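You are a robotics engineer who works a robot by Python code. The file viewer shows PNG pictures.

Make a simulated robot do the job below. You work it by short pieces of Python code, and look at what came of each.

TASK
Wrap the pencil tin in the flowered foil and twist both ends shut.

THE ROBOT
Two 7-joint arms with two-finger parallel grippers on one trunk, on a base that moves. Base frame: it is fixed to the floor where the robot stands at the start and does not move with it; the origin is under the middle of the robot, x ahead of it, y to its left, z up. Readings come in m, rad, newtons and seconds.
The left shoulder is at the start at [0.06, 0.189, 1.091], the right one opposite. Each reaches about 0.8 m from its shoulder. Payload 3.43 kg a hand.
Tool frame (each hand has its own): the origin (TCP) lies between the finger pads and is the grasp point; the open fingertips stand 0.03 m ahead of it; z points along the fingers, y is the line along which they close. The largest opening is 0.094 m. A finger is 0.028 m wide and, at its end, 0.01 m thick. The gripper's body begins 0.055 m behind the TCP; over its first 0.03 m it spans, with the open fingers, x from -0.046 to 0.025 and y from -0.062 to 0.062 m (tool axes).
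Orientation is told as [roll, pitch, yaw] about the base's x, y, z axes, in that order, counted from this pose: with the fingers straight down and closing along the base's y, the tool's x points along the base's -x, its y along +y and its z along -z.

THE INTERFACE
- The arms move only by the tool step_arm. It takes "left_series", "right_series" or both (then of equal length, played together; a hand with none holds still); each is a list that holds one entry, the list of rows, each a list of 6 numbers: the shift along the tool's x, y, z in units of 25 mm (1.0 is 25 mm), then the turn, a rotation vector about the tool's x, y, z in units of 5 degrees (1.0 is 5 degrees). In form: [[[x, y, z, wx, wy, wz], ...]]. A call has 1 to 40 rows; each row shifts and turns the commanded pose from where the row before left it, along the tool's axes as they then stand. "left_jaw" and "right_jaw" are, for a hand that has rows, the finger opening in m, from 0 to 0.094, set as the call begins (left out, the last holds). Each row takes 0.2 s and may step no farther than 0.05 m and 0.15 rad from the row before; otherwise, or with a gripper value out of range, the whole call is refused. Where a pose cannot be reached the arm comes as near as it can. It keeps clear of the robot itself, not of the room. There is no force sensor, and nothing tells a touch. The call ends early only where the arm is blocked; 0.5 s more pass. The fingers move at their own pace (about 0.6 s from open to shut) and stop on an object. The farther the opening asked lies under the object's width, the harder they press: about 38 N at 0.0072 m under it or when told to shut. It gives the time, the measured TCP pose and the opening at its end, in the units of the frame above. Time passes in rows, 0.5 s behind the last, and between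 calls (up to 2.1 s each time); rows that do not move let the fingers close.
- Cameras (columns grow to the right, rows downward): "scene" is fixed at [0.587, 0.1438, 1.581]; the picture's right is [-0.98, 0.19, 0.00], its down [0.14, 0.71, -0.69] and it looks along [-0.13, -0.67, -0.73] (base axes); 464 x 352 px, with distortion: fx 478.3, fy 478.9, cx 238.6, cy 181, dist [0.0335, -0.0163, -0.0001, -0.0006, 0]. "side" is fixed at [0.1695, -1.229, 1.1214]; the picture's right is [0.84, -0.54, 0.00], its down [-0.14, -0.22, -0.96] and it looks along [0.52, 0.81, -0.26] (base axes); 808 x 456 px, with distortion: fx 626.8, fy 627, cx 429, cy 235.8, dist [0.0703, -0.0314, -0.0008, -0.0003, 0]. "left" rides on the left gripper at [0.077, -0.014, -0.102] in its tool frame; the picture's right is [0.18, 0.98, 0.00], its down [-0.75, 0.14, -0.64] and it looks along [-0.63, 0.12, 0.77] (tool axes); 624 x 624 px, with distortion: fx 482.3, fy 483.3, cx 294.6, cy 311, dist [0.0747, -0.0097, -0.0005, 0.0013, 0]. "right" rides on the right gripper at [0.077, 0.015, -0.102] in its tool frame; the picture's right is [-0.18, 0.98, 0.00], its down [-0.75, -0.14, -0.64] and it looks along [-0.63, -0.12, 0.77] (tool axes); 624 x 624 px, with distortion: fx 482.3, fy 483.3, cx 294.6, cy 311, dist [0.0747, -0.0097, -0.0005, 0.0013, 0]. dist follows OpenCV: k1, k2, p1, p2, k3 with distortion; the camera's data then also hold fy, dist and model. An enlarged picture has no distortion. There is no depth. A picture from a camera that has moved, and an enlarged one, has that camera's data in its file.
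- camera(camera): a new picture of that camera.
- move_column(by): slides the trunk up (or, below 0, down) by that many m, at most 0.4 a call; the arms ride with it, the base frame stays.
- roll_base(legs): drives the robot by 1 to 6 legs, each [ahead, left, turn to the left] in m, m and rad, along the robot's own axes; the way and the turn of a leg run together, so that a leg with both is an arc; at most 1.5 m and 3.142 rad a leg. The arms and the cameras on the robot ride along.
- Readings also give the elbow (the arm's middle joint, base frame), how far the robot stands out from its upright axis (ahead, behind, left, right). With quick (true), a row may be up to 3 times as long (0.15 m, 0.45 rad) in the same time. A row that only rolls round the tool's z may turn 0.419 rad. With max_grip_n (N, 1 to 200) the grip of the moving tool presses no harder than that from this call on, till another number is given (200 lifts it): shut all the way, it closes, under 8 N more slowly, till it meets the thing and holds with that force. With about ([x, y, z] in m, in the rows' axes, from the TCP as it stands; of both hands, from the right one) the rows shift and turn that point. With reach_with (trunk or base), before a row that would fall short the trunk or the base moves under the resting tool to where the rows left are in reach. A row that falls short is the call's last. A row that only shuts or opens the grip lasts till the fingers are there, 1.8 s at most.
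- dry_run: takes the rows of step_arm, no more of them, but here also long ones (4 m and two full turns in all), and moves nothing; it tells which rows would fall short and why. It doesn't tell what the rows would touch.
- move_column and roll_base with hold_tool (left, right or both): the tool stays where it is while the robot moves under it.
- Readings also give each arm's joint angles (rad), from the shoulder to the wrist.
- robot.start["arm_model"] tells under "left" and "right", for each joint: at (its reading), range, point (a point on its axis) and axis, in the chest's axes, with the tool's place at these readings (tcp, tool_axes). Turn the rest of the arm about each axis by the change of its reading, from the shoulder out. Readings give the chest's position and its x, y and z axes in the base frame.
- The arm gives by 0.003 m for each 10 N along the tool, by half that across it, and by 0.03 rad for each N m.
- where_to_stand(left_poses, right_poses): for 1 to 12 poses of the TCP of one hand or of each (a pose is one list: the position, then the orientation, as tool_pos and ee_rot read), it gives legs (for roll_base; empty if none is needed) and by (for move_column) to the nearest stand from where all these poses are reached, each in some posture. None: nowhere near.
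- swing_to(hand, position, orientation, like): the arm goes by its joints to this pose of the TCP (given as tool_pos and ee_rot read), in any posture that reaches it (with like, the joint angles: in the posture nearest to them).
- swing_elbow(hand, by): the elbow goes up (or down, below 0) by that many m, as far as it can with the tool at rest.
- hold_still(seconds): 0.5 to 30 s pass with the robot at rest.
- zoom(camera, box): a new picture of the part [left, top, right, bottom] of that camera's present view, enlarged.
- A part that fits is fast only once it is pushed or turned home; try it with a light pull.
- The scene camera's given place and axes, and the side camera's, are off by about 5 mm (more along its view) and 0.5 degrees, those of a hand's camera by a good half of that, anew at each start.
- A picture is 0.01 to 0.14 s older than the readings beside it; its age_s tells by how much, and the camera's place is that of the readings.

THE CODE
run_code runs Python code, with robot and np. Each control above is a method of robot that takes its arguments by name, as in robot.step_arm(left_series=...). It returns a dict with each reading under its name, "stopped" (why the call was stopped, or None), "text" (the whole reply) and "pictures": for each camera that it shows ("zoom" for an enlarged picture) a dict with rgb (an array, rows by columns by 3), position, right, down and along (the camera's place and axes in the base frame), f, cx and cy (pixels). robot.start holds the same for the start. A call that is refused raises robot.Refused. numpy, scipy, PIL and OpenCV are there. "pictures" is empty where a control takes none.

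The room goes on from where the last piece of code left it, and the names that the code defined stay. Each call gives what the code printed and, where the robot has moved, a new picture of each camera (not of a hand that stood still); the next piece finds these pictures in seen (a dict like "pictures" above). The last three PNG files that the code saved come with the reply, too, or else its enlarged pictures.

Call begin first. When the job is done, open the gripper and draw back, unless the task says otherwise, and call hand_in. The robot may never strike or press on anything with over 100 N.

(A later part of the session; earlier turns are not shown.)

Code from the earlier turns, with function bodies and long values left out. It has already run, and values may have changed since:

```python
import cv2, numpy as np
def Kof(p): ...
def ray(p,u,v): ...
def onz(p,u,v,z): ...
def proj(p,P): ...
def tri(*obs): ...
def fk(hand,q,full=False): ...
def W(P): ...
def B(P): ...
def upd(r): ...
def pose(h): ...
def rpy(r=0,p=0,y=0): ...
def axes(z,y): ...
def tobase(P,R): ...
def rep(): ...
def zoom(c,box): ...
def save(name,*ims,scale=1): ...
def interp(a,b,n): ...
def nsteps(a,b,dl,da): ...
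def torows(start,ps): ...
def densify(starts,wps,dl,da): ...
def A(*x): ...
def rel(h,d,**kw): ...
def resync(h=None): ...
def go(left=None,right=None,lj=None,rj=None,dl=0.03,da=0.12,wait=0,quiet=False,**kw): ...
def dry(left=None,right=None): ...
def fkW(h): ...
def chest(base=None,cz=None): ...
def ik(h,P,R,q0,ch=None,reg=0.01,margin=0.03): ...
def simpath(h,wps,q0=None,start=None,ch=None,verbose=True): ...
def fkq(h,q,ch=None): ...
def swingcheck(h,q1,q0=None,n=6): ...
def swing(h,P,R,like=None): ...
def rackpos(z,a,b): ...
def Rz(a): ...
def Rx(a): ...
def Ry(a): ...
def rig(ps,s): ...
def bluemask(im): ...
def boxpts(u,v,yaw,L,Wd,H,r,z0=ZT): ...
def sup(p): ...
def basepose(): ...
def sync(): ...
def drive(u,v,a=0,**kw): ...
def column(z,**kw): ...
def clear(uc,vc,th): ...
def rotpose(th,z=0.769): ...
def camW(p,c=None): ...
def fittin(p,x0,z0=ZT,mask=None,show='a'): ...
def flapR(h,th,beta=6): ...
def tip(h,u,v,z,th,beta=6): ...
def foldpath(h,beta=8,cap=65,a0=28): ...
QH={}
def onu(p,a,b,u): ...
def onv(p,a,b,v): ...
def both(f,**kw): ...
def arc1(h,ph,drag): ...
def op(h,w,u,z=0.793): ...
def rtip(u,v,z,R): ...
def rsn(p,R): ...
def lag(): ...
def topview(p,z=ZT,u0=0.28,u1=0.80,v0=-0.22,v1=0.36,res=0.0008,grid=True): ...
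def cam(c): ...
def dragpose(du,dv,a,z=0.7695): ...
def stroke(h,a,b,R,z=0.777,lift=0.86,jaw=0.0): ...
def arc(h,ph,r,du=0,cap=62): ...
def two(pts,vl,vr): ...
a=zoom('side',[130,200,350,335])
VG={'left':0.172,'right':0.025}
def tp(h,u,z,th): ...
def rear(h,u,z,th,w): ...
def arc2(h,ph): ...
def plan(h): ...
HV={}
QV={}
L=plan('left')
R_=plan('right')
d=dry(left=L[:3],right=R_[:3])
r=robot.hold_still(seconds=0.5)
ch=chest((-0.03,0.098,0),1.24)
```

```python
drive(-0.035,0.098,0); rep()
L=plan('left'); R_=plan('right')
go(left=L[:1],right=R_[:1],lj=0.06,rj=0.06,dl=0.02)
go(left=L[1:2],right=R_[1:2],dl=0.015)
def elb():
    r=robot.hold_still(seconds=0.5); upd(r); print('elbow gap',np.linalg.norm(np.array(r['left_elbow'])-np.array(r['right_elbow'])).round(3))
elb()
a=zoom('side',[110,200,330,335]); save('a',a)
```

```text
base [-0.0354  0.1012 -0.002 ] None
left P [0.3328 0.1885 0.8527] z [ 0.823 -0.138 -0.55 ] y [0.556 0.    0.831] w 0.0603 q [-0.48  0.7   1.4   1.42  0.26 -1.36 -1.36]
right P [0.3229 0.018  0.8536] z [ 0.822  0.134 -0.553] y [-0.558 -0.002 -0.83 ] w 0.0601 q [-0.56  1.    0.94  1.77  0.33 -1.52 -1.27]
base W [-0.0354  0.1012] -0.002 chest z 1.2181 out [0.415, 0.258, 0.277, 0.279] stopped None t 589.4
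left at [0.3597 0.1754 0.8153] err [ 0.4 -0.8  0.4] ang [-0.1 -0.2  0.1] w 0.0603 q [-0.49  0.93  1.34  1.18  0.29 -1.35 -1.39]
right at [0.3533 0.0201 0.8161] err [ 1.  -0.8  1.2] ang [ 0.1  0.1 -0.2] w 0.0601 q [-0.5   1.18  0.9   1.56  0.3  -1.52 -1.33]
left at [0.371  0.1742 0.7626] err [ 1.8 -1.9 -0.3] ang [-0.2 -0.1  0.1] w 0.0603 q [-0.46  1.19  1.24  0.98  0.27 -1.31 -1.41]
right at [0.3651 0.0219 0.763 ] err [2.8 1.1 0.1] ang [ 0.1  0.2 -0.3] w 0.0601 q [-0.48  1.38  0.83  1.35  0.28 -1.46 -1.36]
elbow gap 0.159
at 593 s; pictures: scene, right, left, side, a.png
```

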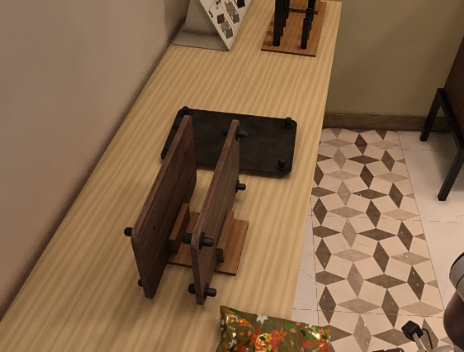

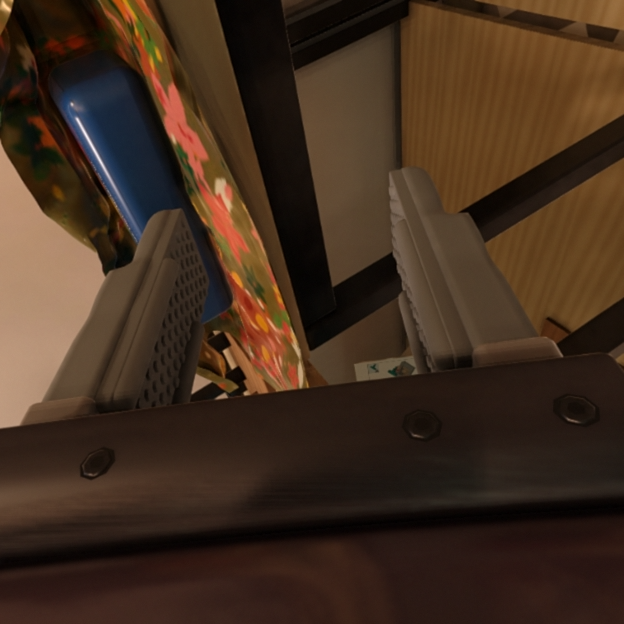

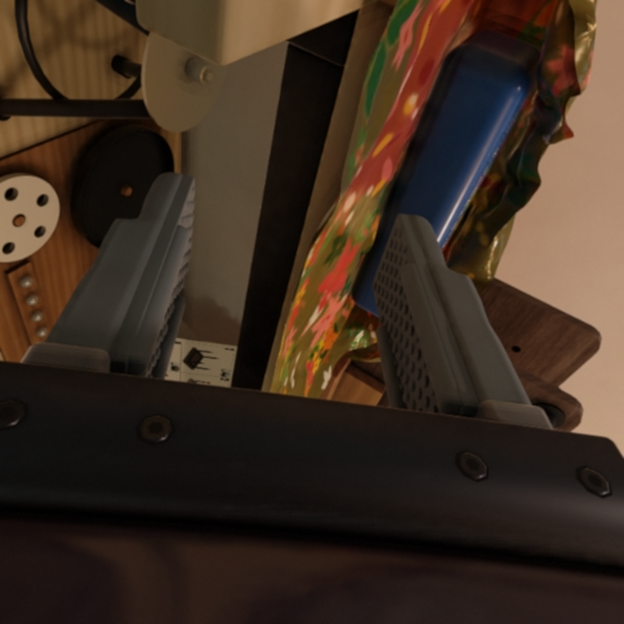

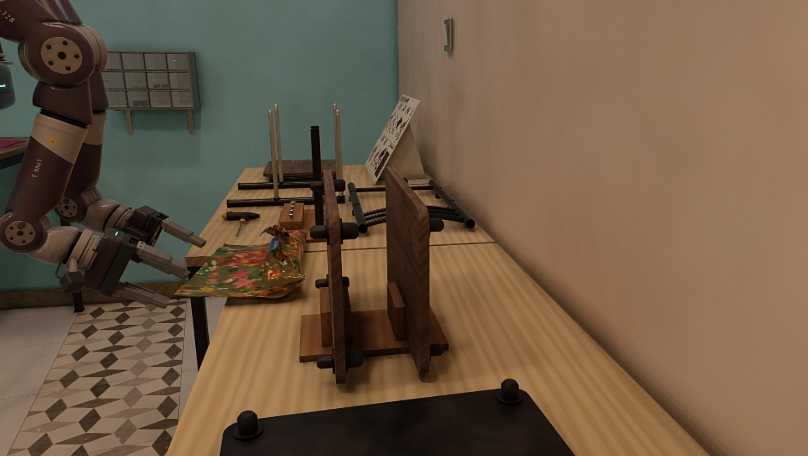

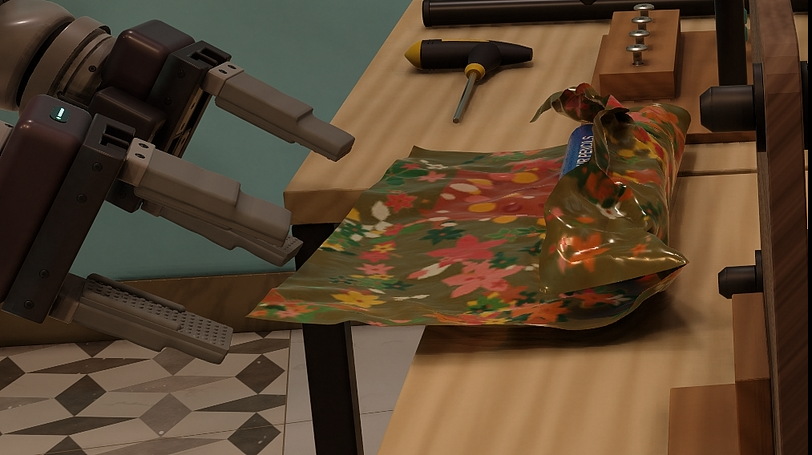

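```python
for px in ((275,290),(300,268),(330,232),(370,190)):
    print(px,[onv(a,px[0],px[1],v).round(3) for v in (0.025,0.172)])
go(left=L[2:3],right=R_[2:3],dl=0.012)
a=zoom('side',[130,200,350,335]); save('a',a)
```

```text
(275, 290) [array([0.387, 0.025, 0.749]), array([0.353, 0.172, 0.699])]
(300, 268) [array([0.4  , 0.025, 0.76 ]), array([0.368, 0.172, 0.711])]
(330, 232) [array([0.417, 0.025, 0.779]), array([0.387, 0.172, 0.733])]
(370, 190) [array([0.438, 0.025, 0.8  ]), array([0.412, 0.172, 0.757])]
left at [0.4186 0.1736 0.7668] err [-0.6 -2.5  0.9] ang [-0.2 -0.1  0.1] w 0.0603 q [-0.37  1.2   1.15  0.93  0.2  -1.2  -1.46]
right at [0.4152 0.0199 0.766 ] err [ 3.  -1.   0.1] ang [ 0.1  0.2 -0.3] w 0.0601 q [-0.37  1.37  0.76  1.3   0.19 -1.34 -1.43]
at 595 s; pictures: scene, right, left, side, a.png
```

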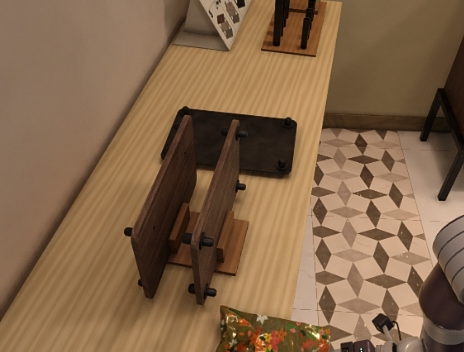

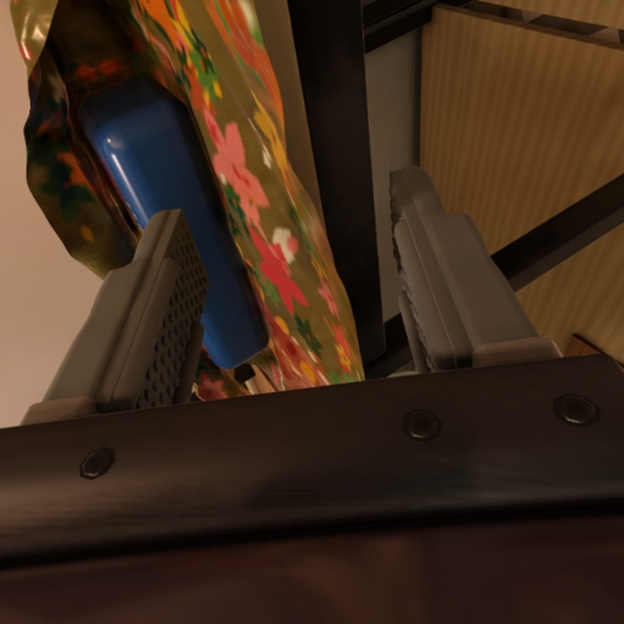

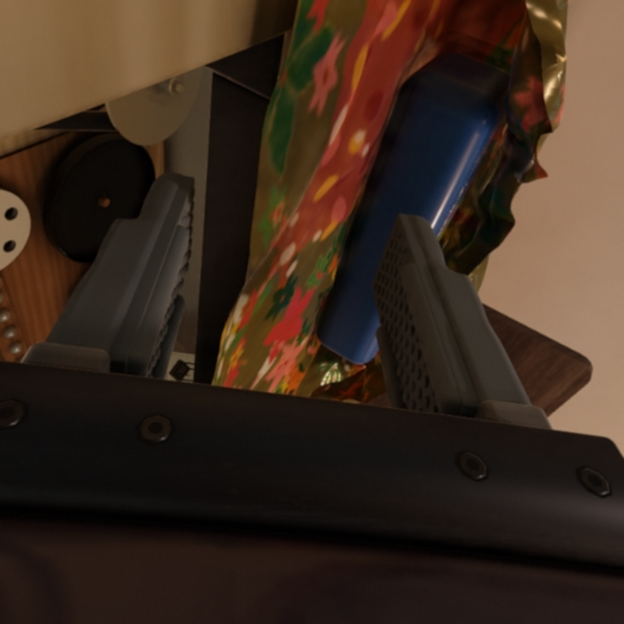

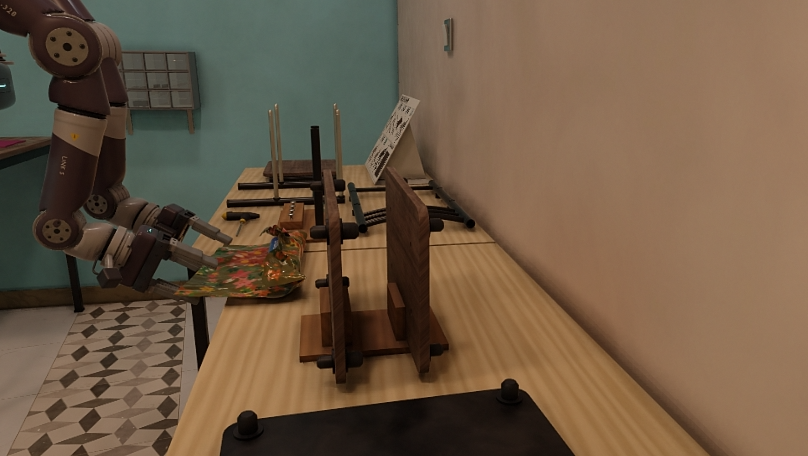

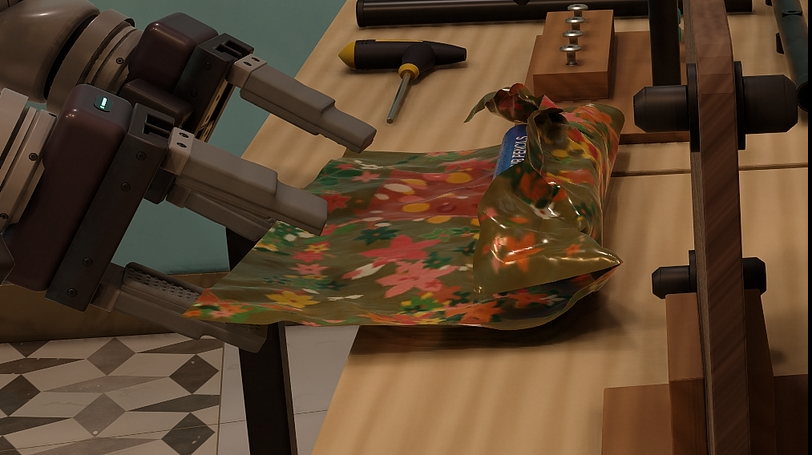

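```python
Lg=tp('left',0.446,0.753,30); Rg_=tp('right',0.436,0.754,30)
for w in (0.035,0.018,0.009):
    go(left=Lg,right=Rg_,lj=w,rj=w,wait=1,quiet=True)
go(left=Lg,right=Rg_,lj=0.005,rj=0.005,wait=2)
```

```text
left at [0.4196 0.1727 0.7675] err [-0.7 -3.5 -0.4] ang [-0.  -0.1  0. ] w 0.0043 q [-0.37  1.19  1.15  0.94  0.2  -1.2  -1.46]
right at [0.4115 0.0206 0.7693] err [ 1.2 -0.3  0.4] ang [ 0.2  0.1 -0.3] w 0.0057 q [-0.38  1.36  0.77  1.31  0.2  -1.35 -1.42]
at 598 s; pictures: scene, right, left, side
```

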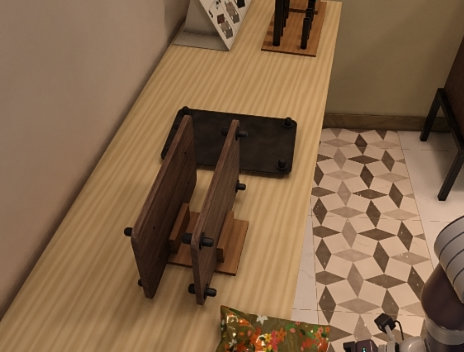

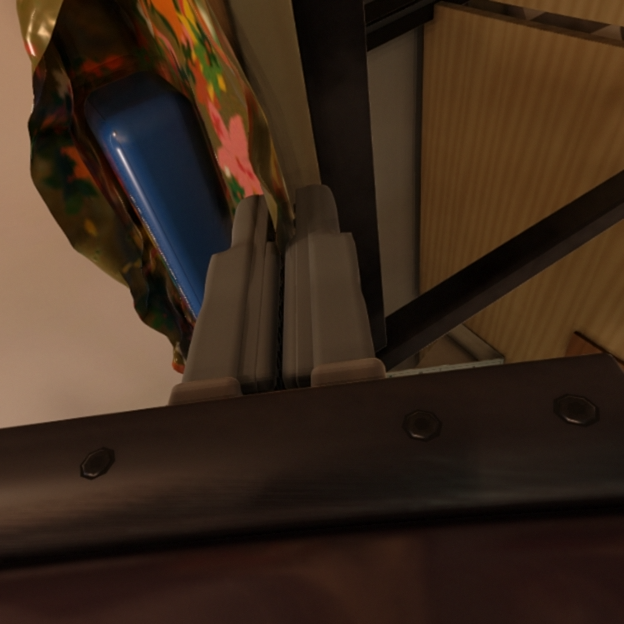

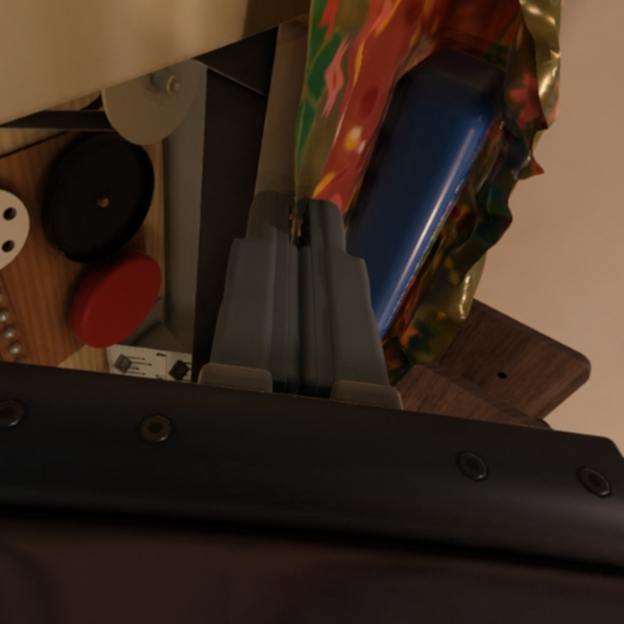

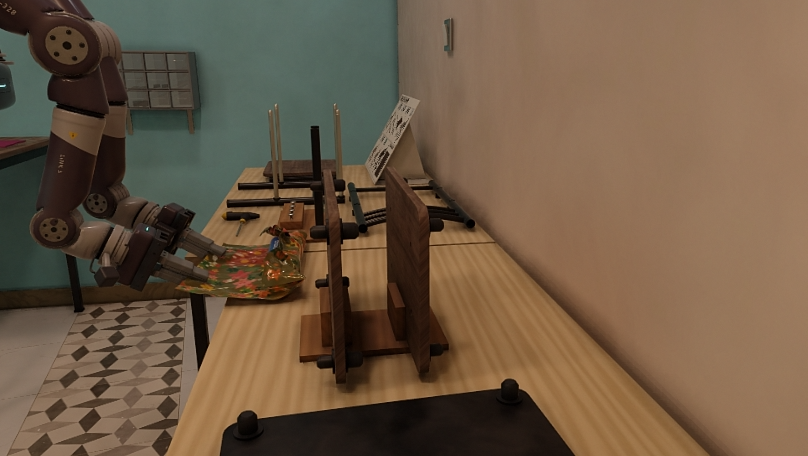

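```python
go(left=Lg,right=Rg_,lj=0.002,rj=0.004,wait=4)
GU={'left':0.446,'right':0.436}
La=[arc2('left',p) for p in (15,30,45)]; Ra=[arc2('right',p) for p in (15,30,45)]
go(left=La,right=Ra,dl=0.012)
a=zoom('side',[130,190,350,335]); save('a',a)
```

```text
left at [0.4192 0.173  0.7676] err [-1.1 -3.2 -0.3] ang [-0.  -0.1  0.1] w 0.0018 q [-0.37  1.19  1.15  0.94  0.2  -1.2  -1.46]
right at [0.4113 0.0205 0.7695] err [ 1.  -0.3  0.6] ang [ 0.2  0.3 -0.2] w 0.0059 q [-0.38  1.35  0.77  1.32  0.19 -1.35 -1.42]
left at [0.4539 0.1743 0.8351] err [ 0.3 -1.8 -0.1] ang [ 0.  -0.1  0. ] w 0.0018 q [-0.28  0.77  1.06  1.25  0.07 -0.65 -1.41]
right at [0.4485 0.0199 0.8407] err [ 2.  -0.9 -1.6] ang [ 0.2 -0.  -0.2] w 0.0056 q [-0.28  0.96  0.65  1.61  0.05 -0.78 -1.39]
at 604 s; pictures: scene, right, left, side, a.png
```

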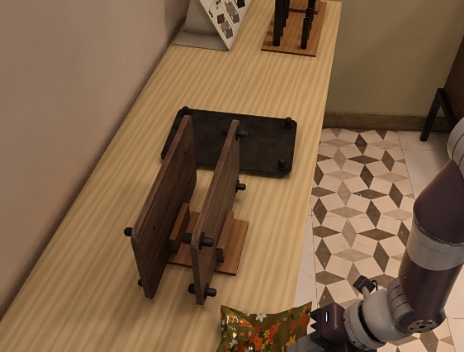

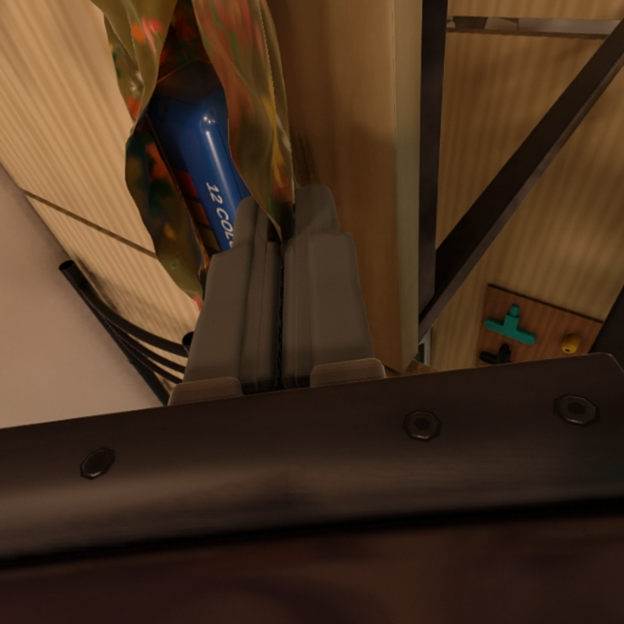

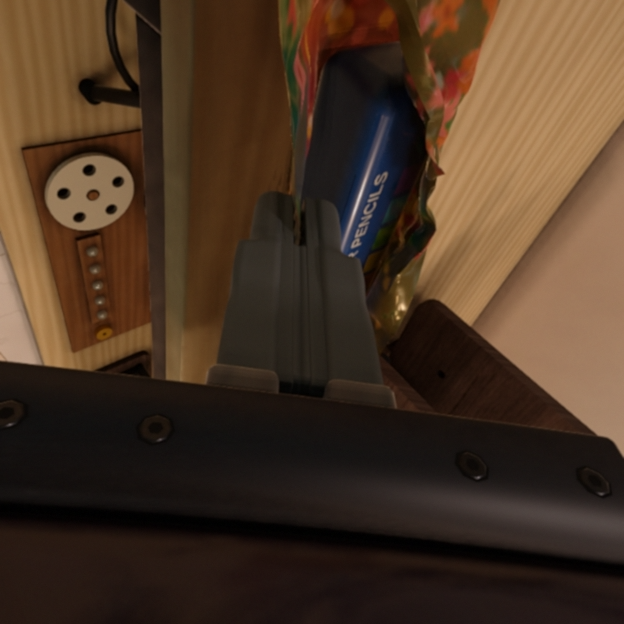

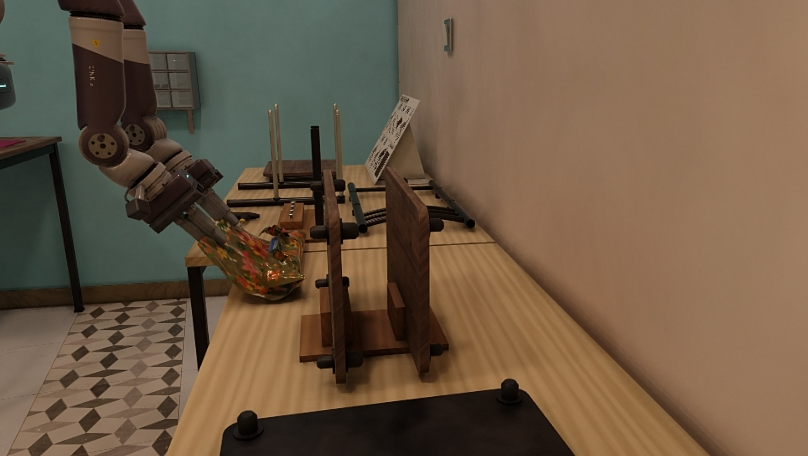

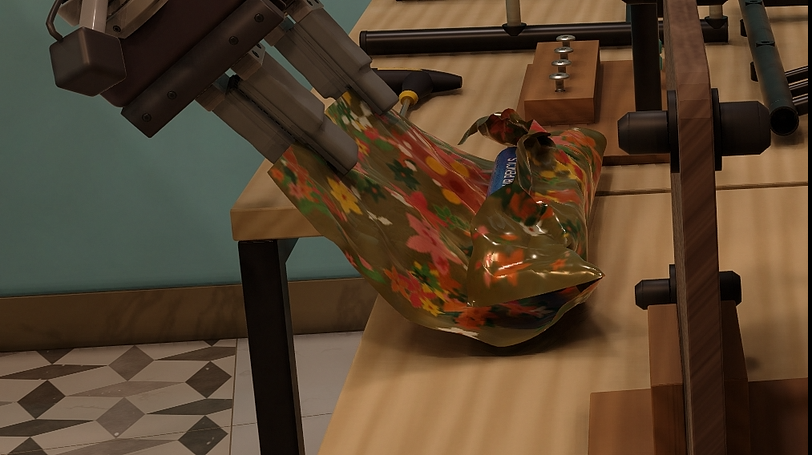

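```python
La=[arc2('left',p) for p in (60,72)]; Ra=[arc2('right',p) for p in (60,72)]
go(left=La,right=Ra,dl=0.012)
drive(0.015,0.098,0,hold_tool='both'); rep()
La=[arc2('left',p) for p in (80,90)]; Ra=[arc2('right',p) for p in (80,90)]
go(left=La,right=Ra,dl=0.01)
a=zoom('side',[150,180,350,325]); save('a',a)
```

```text
left at [0.494  0.1744 0.8591] err [ 0.8 -1.7 -0.6] ang [-0.  -0.1 -0. ] w 0.0018 q [-0.23  0.76  0.91  1.22 -0.04 -0.32 -1.34]
right at [0.4913 0.0211 0.8682] err [ 1.2  0.2 -1.1] ang [-0.  -0.1  0. ] w 0.0056 q [-0.23  0.92  0.51  1.55 -0.03 -0.42 -1.35]
base [ 0.0135  0.0955 -0.003 ] None
left P [0.492  0.1742 0.8585] z [ 0.528 -0.137 -0.838] y [ 0.846 -0.001  0.533] w 0.0018 q [-0.26  0.65  1.02  1.36  0.   -0.46 -1.36]
right P [0.4891 0.0221 0.8676] z [ 0.526  0.139 -0.839] y [-0.847 -0.002 -0.532] w 0.0056 q [-0.28  0.84  0.61  1.69  0.03 -0.57 -1.35]
base W [0.0135 0.0955] -0.003 chest z 1.2188 out [0.503, 0.256, 0.269, 0.27] stopped None t 609.2
left at [0.5225 0.1736 0.8638] err [ 1.3 -2.6 -0.4] ang [-0.1  0.1  0.1] w 0.0018 q [-0.23  0.7   0.95  1.28 -0.04 -0.37 -1.34]
right at [0.5221 0.0201 0.875 ] err [ 0.8 -0.7  0.8] ang [-0.1 -0.   0. ] w 0.0056 q [-0.25  0.86  0.55  1.62 -0.01 -0.47 -1.35]
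at 611 s; pictures: scene, right, left, side, a.png
```

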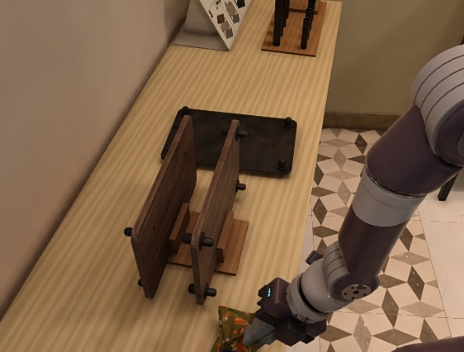

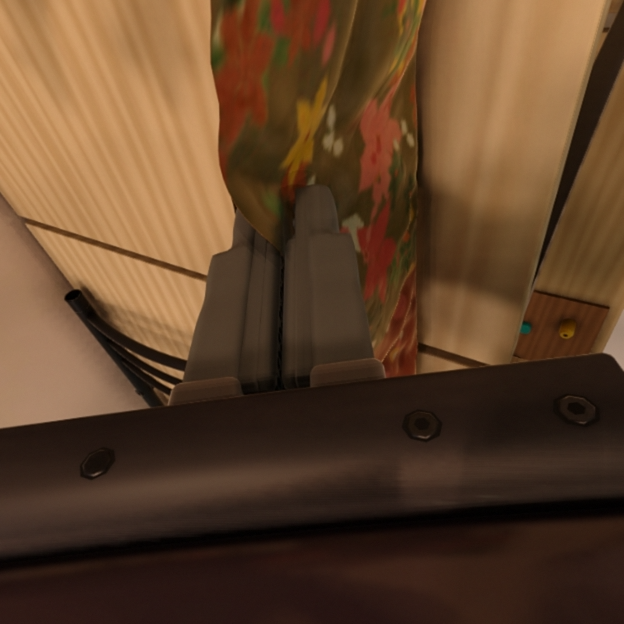

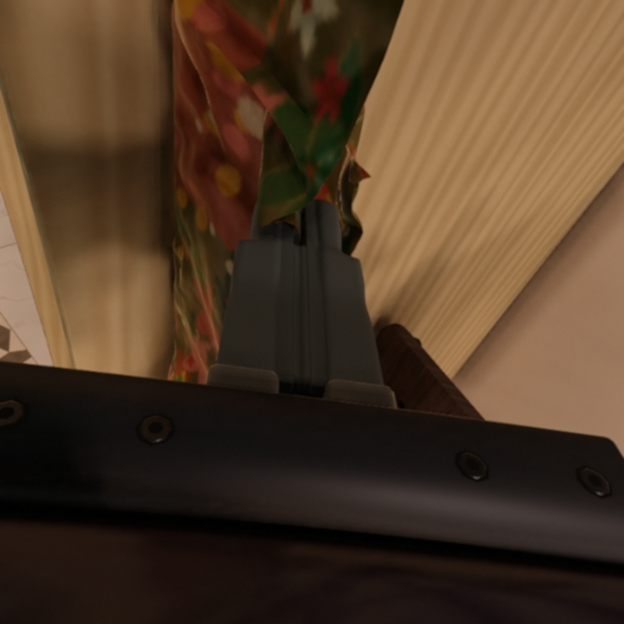

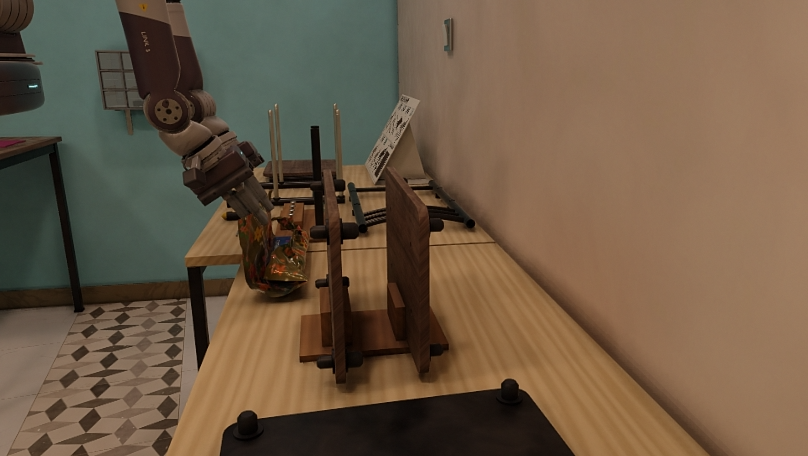

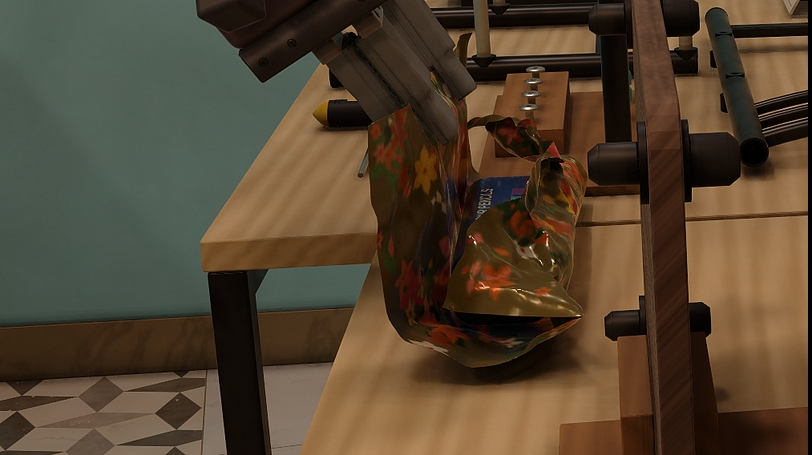

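```python
def over(h,th):
    r=0.539-GU[h]-0.002-0.037
    t=np.radians(th); return tp(h,0.543+r*np.sin(t),0.786+r*np.cos(t),58)
go(left=[over('left',t) for t in (10,22,35)],right=[over('right',t) for t in (10,22,35)],dl=0.01)
a=zoom('side',[170,180,350,315]); save('a',a)
```

```text
left at [0.5594 0.1752 0.854 ] err [ 1.2 -1.  -1.4] ang [-0.1  0.1  0.1] w 0.0018 q [-0.21  0.82  0.87  1.16 -0.09 -0.28 -1.3 ]
right at [0.5659 0.0184 0.8638] err [ 1.9 -2.4  0.2] ang [-0.1 -0.   0. ] w 0.0056 q [-0.22  0.97  0.48  1.46 -0.06 -0.35 -1.33]
at 615 s; pictures: scene, right, left, side, a.png
```

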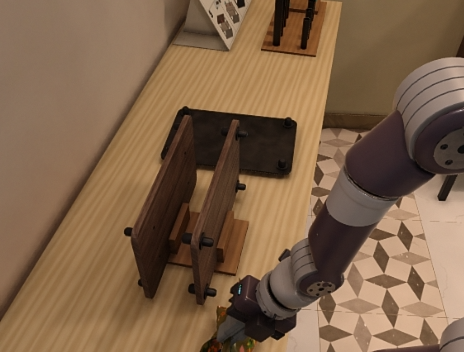

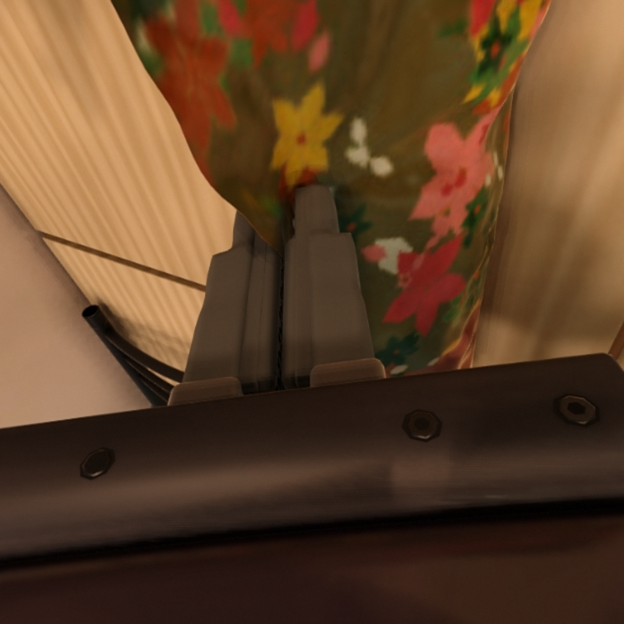

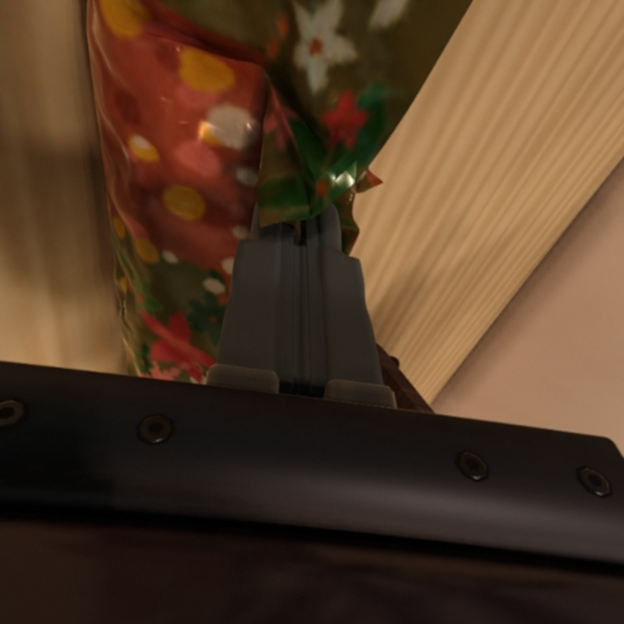

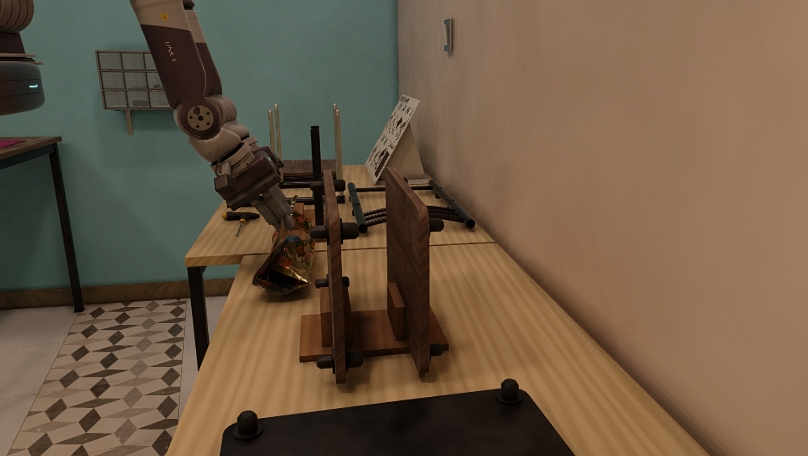

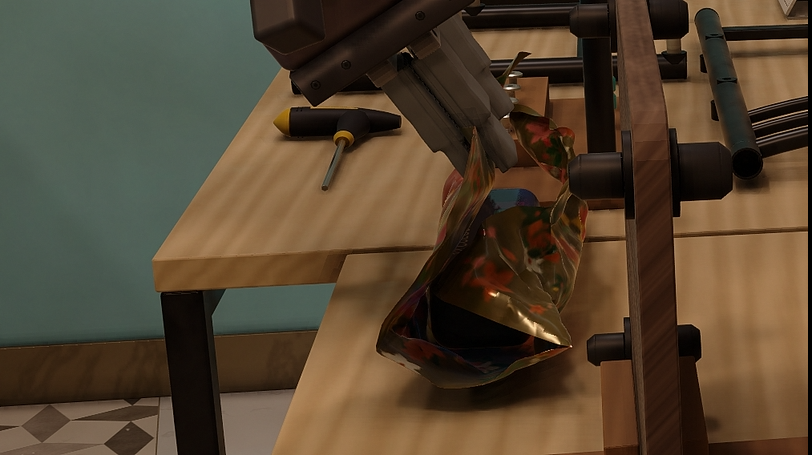

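```python
a=zoom('side',[225,190,345,310]); 
im=a['rgb'].astype(float); im=(255*(im/255)**0.6).astype(np.uint8)
import cv2
for v in (0.012,0.19):
    pts=[proj(a,A(u,v,z)) for u,z in ((0.539,0.745),(0.592,0.745),(0.592,0.786),(0.539,0.786))]
    cv2.polylines(im,[np.array(pts).round().astype(np.int32).reshape(-1,1,2)],True,(0,255,255),1)
save('a',im,scale=2)
b=zoom('scene',[170,280,290,352]); save('b',b)
```

```text
at 618 s; pictures: a.png, b.png
```

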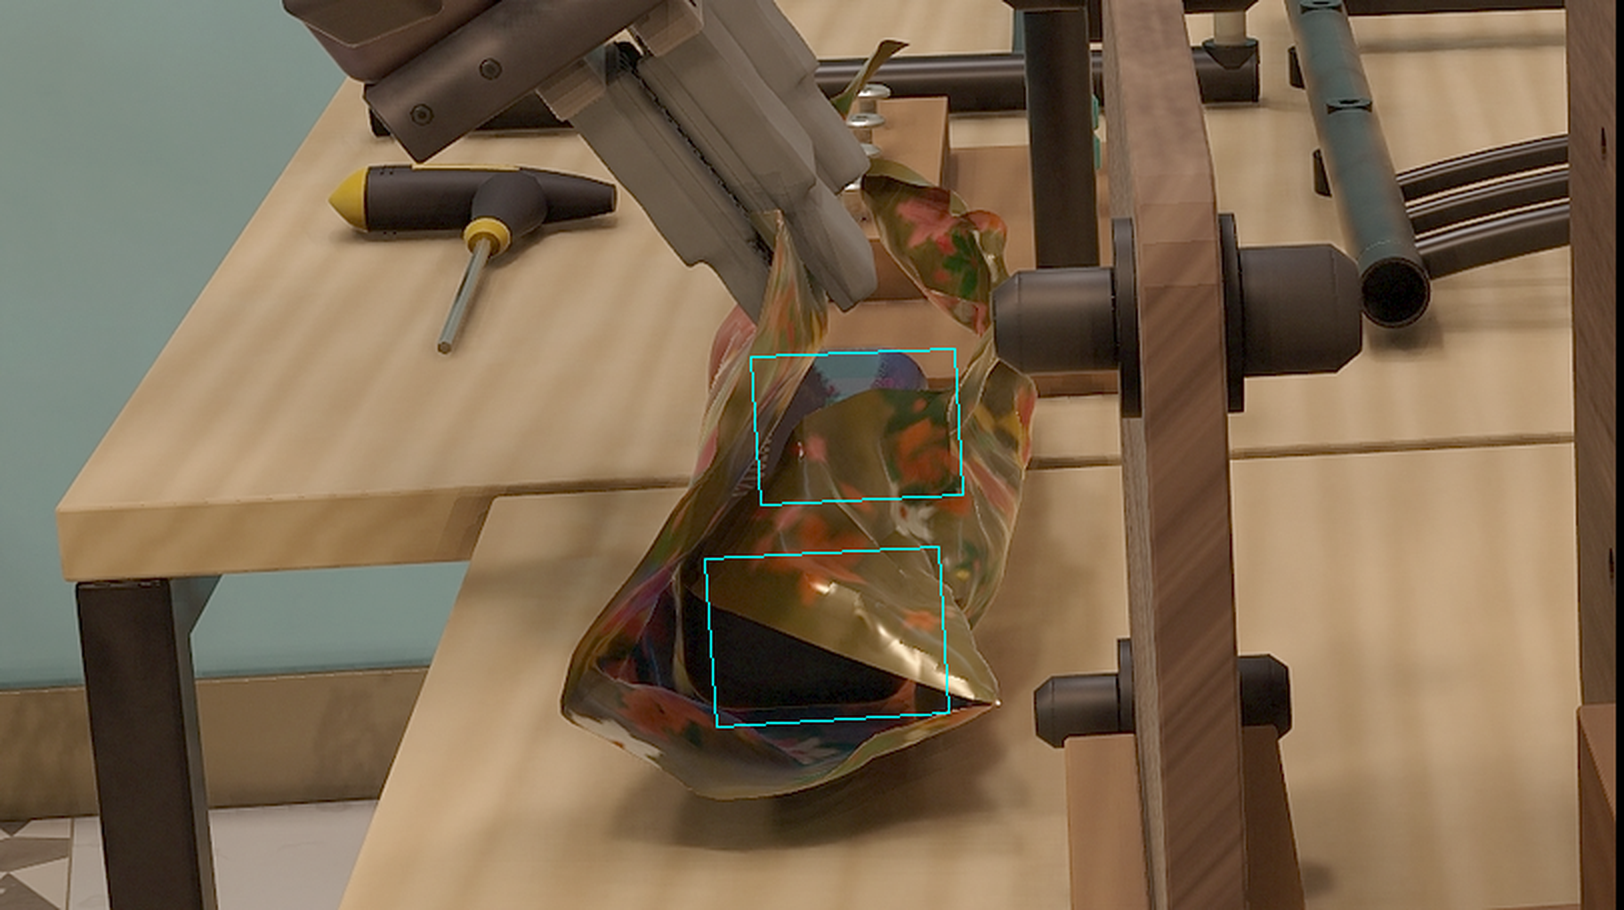

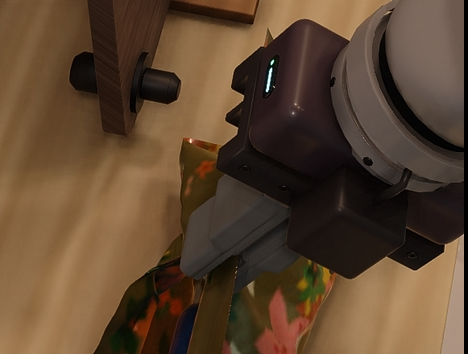

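```python
w=0.02
go(left=rear('left',0.574,0.831,58,w),right=rear('right',0.579,0.839,58,w),lj=w,rj=w,wait=1,quiet=True)
w=0.045
go(left=rear('left',0.577,0.832,58,w),right=rear('right',0.582,0.84,58,w),lj=w,rj=w,wait=1)
a=zoom('side',[225,190,345,310]); save('a',a)
go(left=[rear('left',0.595,0.823,58,w),rear('left',0.606,0.812,58,w)],right=[rear('right',0.60,0.83,58,w),rear('right',0.612,0.815,58,w)],dl=0.008)
b=zoom('side',[225,190,345,310]); save('b',b)
```

```text
left at [0.5803 0.1751 0.8699] err [-0.  -1.1  0.8] ang [-0.1  0.2  0. ] w 0.0447 q [-0.2   0.83  0.81  1.13 -0.15 -0.2  -1.25]
right at [0.5871 0.0212 0.8773] err [1.8 0.4 0.2] ang [-0.1  0.   0.1] w 0.0444 q [-0.21  0.98  0.43  1.42 -0.1  -0.26 -1.3 ]
left at [0.6104 0.1759 0.8494] err [ 1.1 -0.3  0.3] ang [-0.1  0.2  0. ] w 0.0447 q [-0.18  1.    0.69  1.03 -0.27 -0.15 -1.14]
right at [0.6167 0.0195 0.8518] err [ 1.4 -1.3 -0.3] ang [0.  0.1 0.1] w 0.0444 q [-0.19  1.13  0.36  1.26 -0.18 -0.19 -1.23]
at 621 s; pictures: scene, right, left, side, a.png, b.png
```

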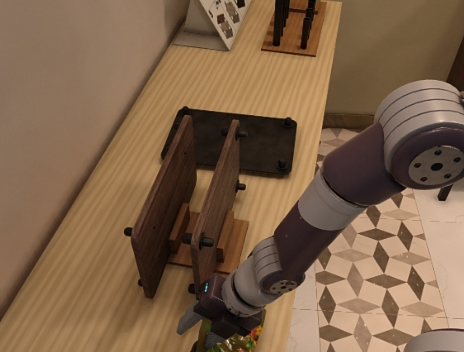

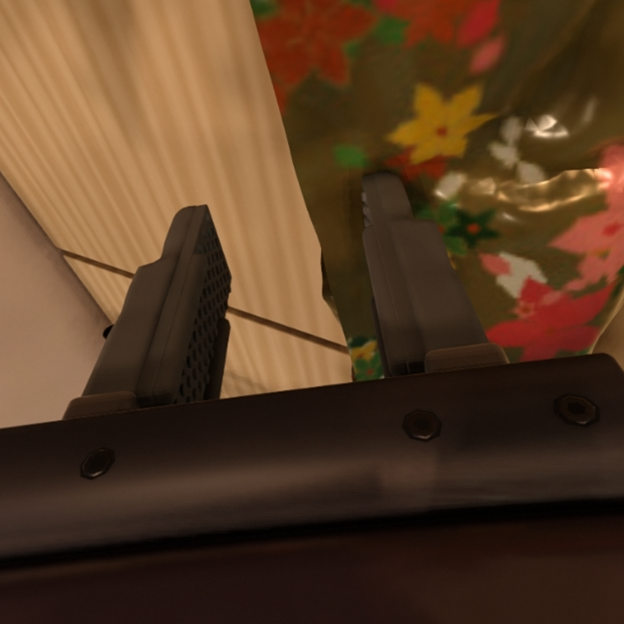

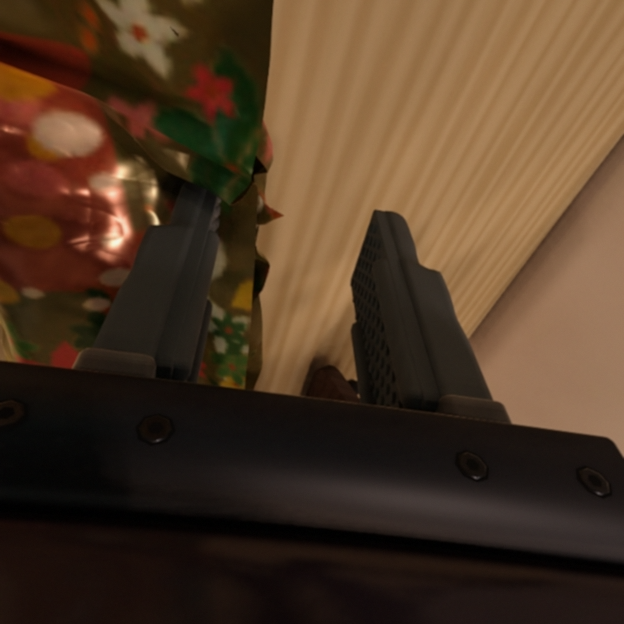

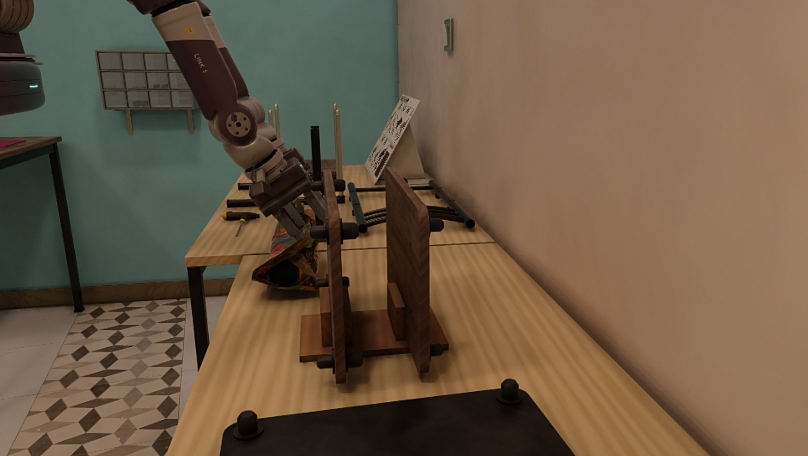

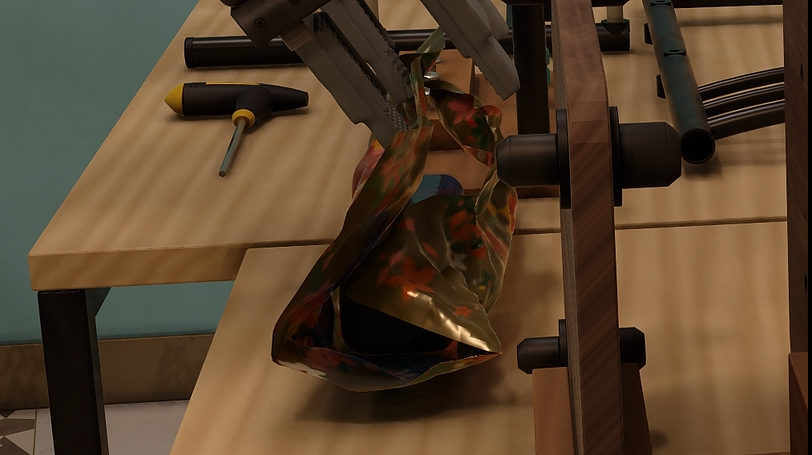

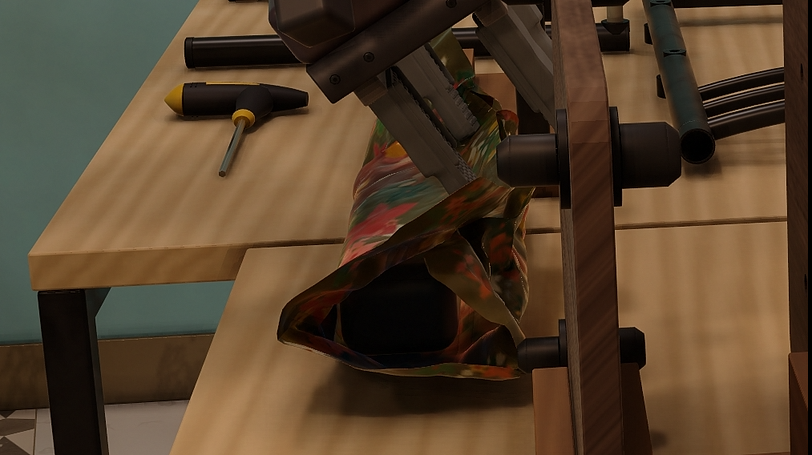

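```python
go(left=[rear('left',0.603,0.83,58,w)],right=[rear('right',0.609,0.833,58,w)],dl=0.008,quiet=True)
a=zoom('side',[225,190,345,310]); save('a',a)
go(left=[rear('left',0.58,0.88,58,w),rear('left',0.54,0.93,58,w)],right=[rear('right',0.58,0.88,58,w),rear('right',0.50,0.93,58,w)],dl=0.02,lj=0.094,rj=0.094)
b=zoom('side',[225,190,345,310]); save('b',b)
c=zoom('scene',[170,280,290,352]); save('c',c,scale=2)
```

```text
left at [0.5439 0.1742 0.9664] err [ 0.6 -2.  -0.7] ang [-0.1 -0.1  0. ] w 0.0934 q [-0.22  0.44  0.88  1.41 -0.12 -0.18 -1.26]
right at [0.5036 0.0198 0.9675] err [ 0.3 -1.   0.4] ang [0.  0.1 0.1] w 0.094 q [-0.26  0.56  0.56  1.82  0.   -0.38 -1.35]
at 625 s; pictures: scene, right, left, side, a.png, b.png, c.png
```

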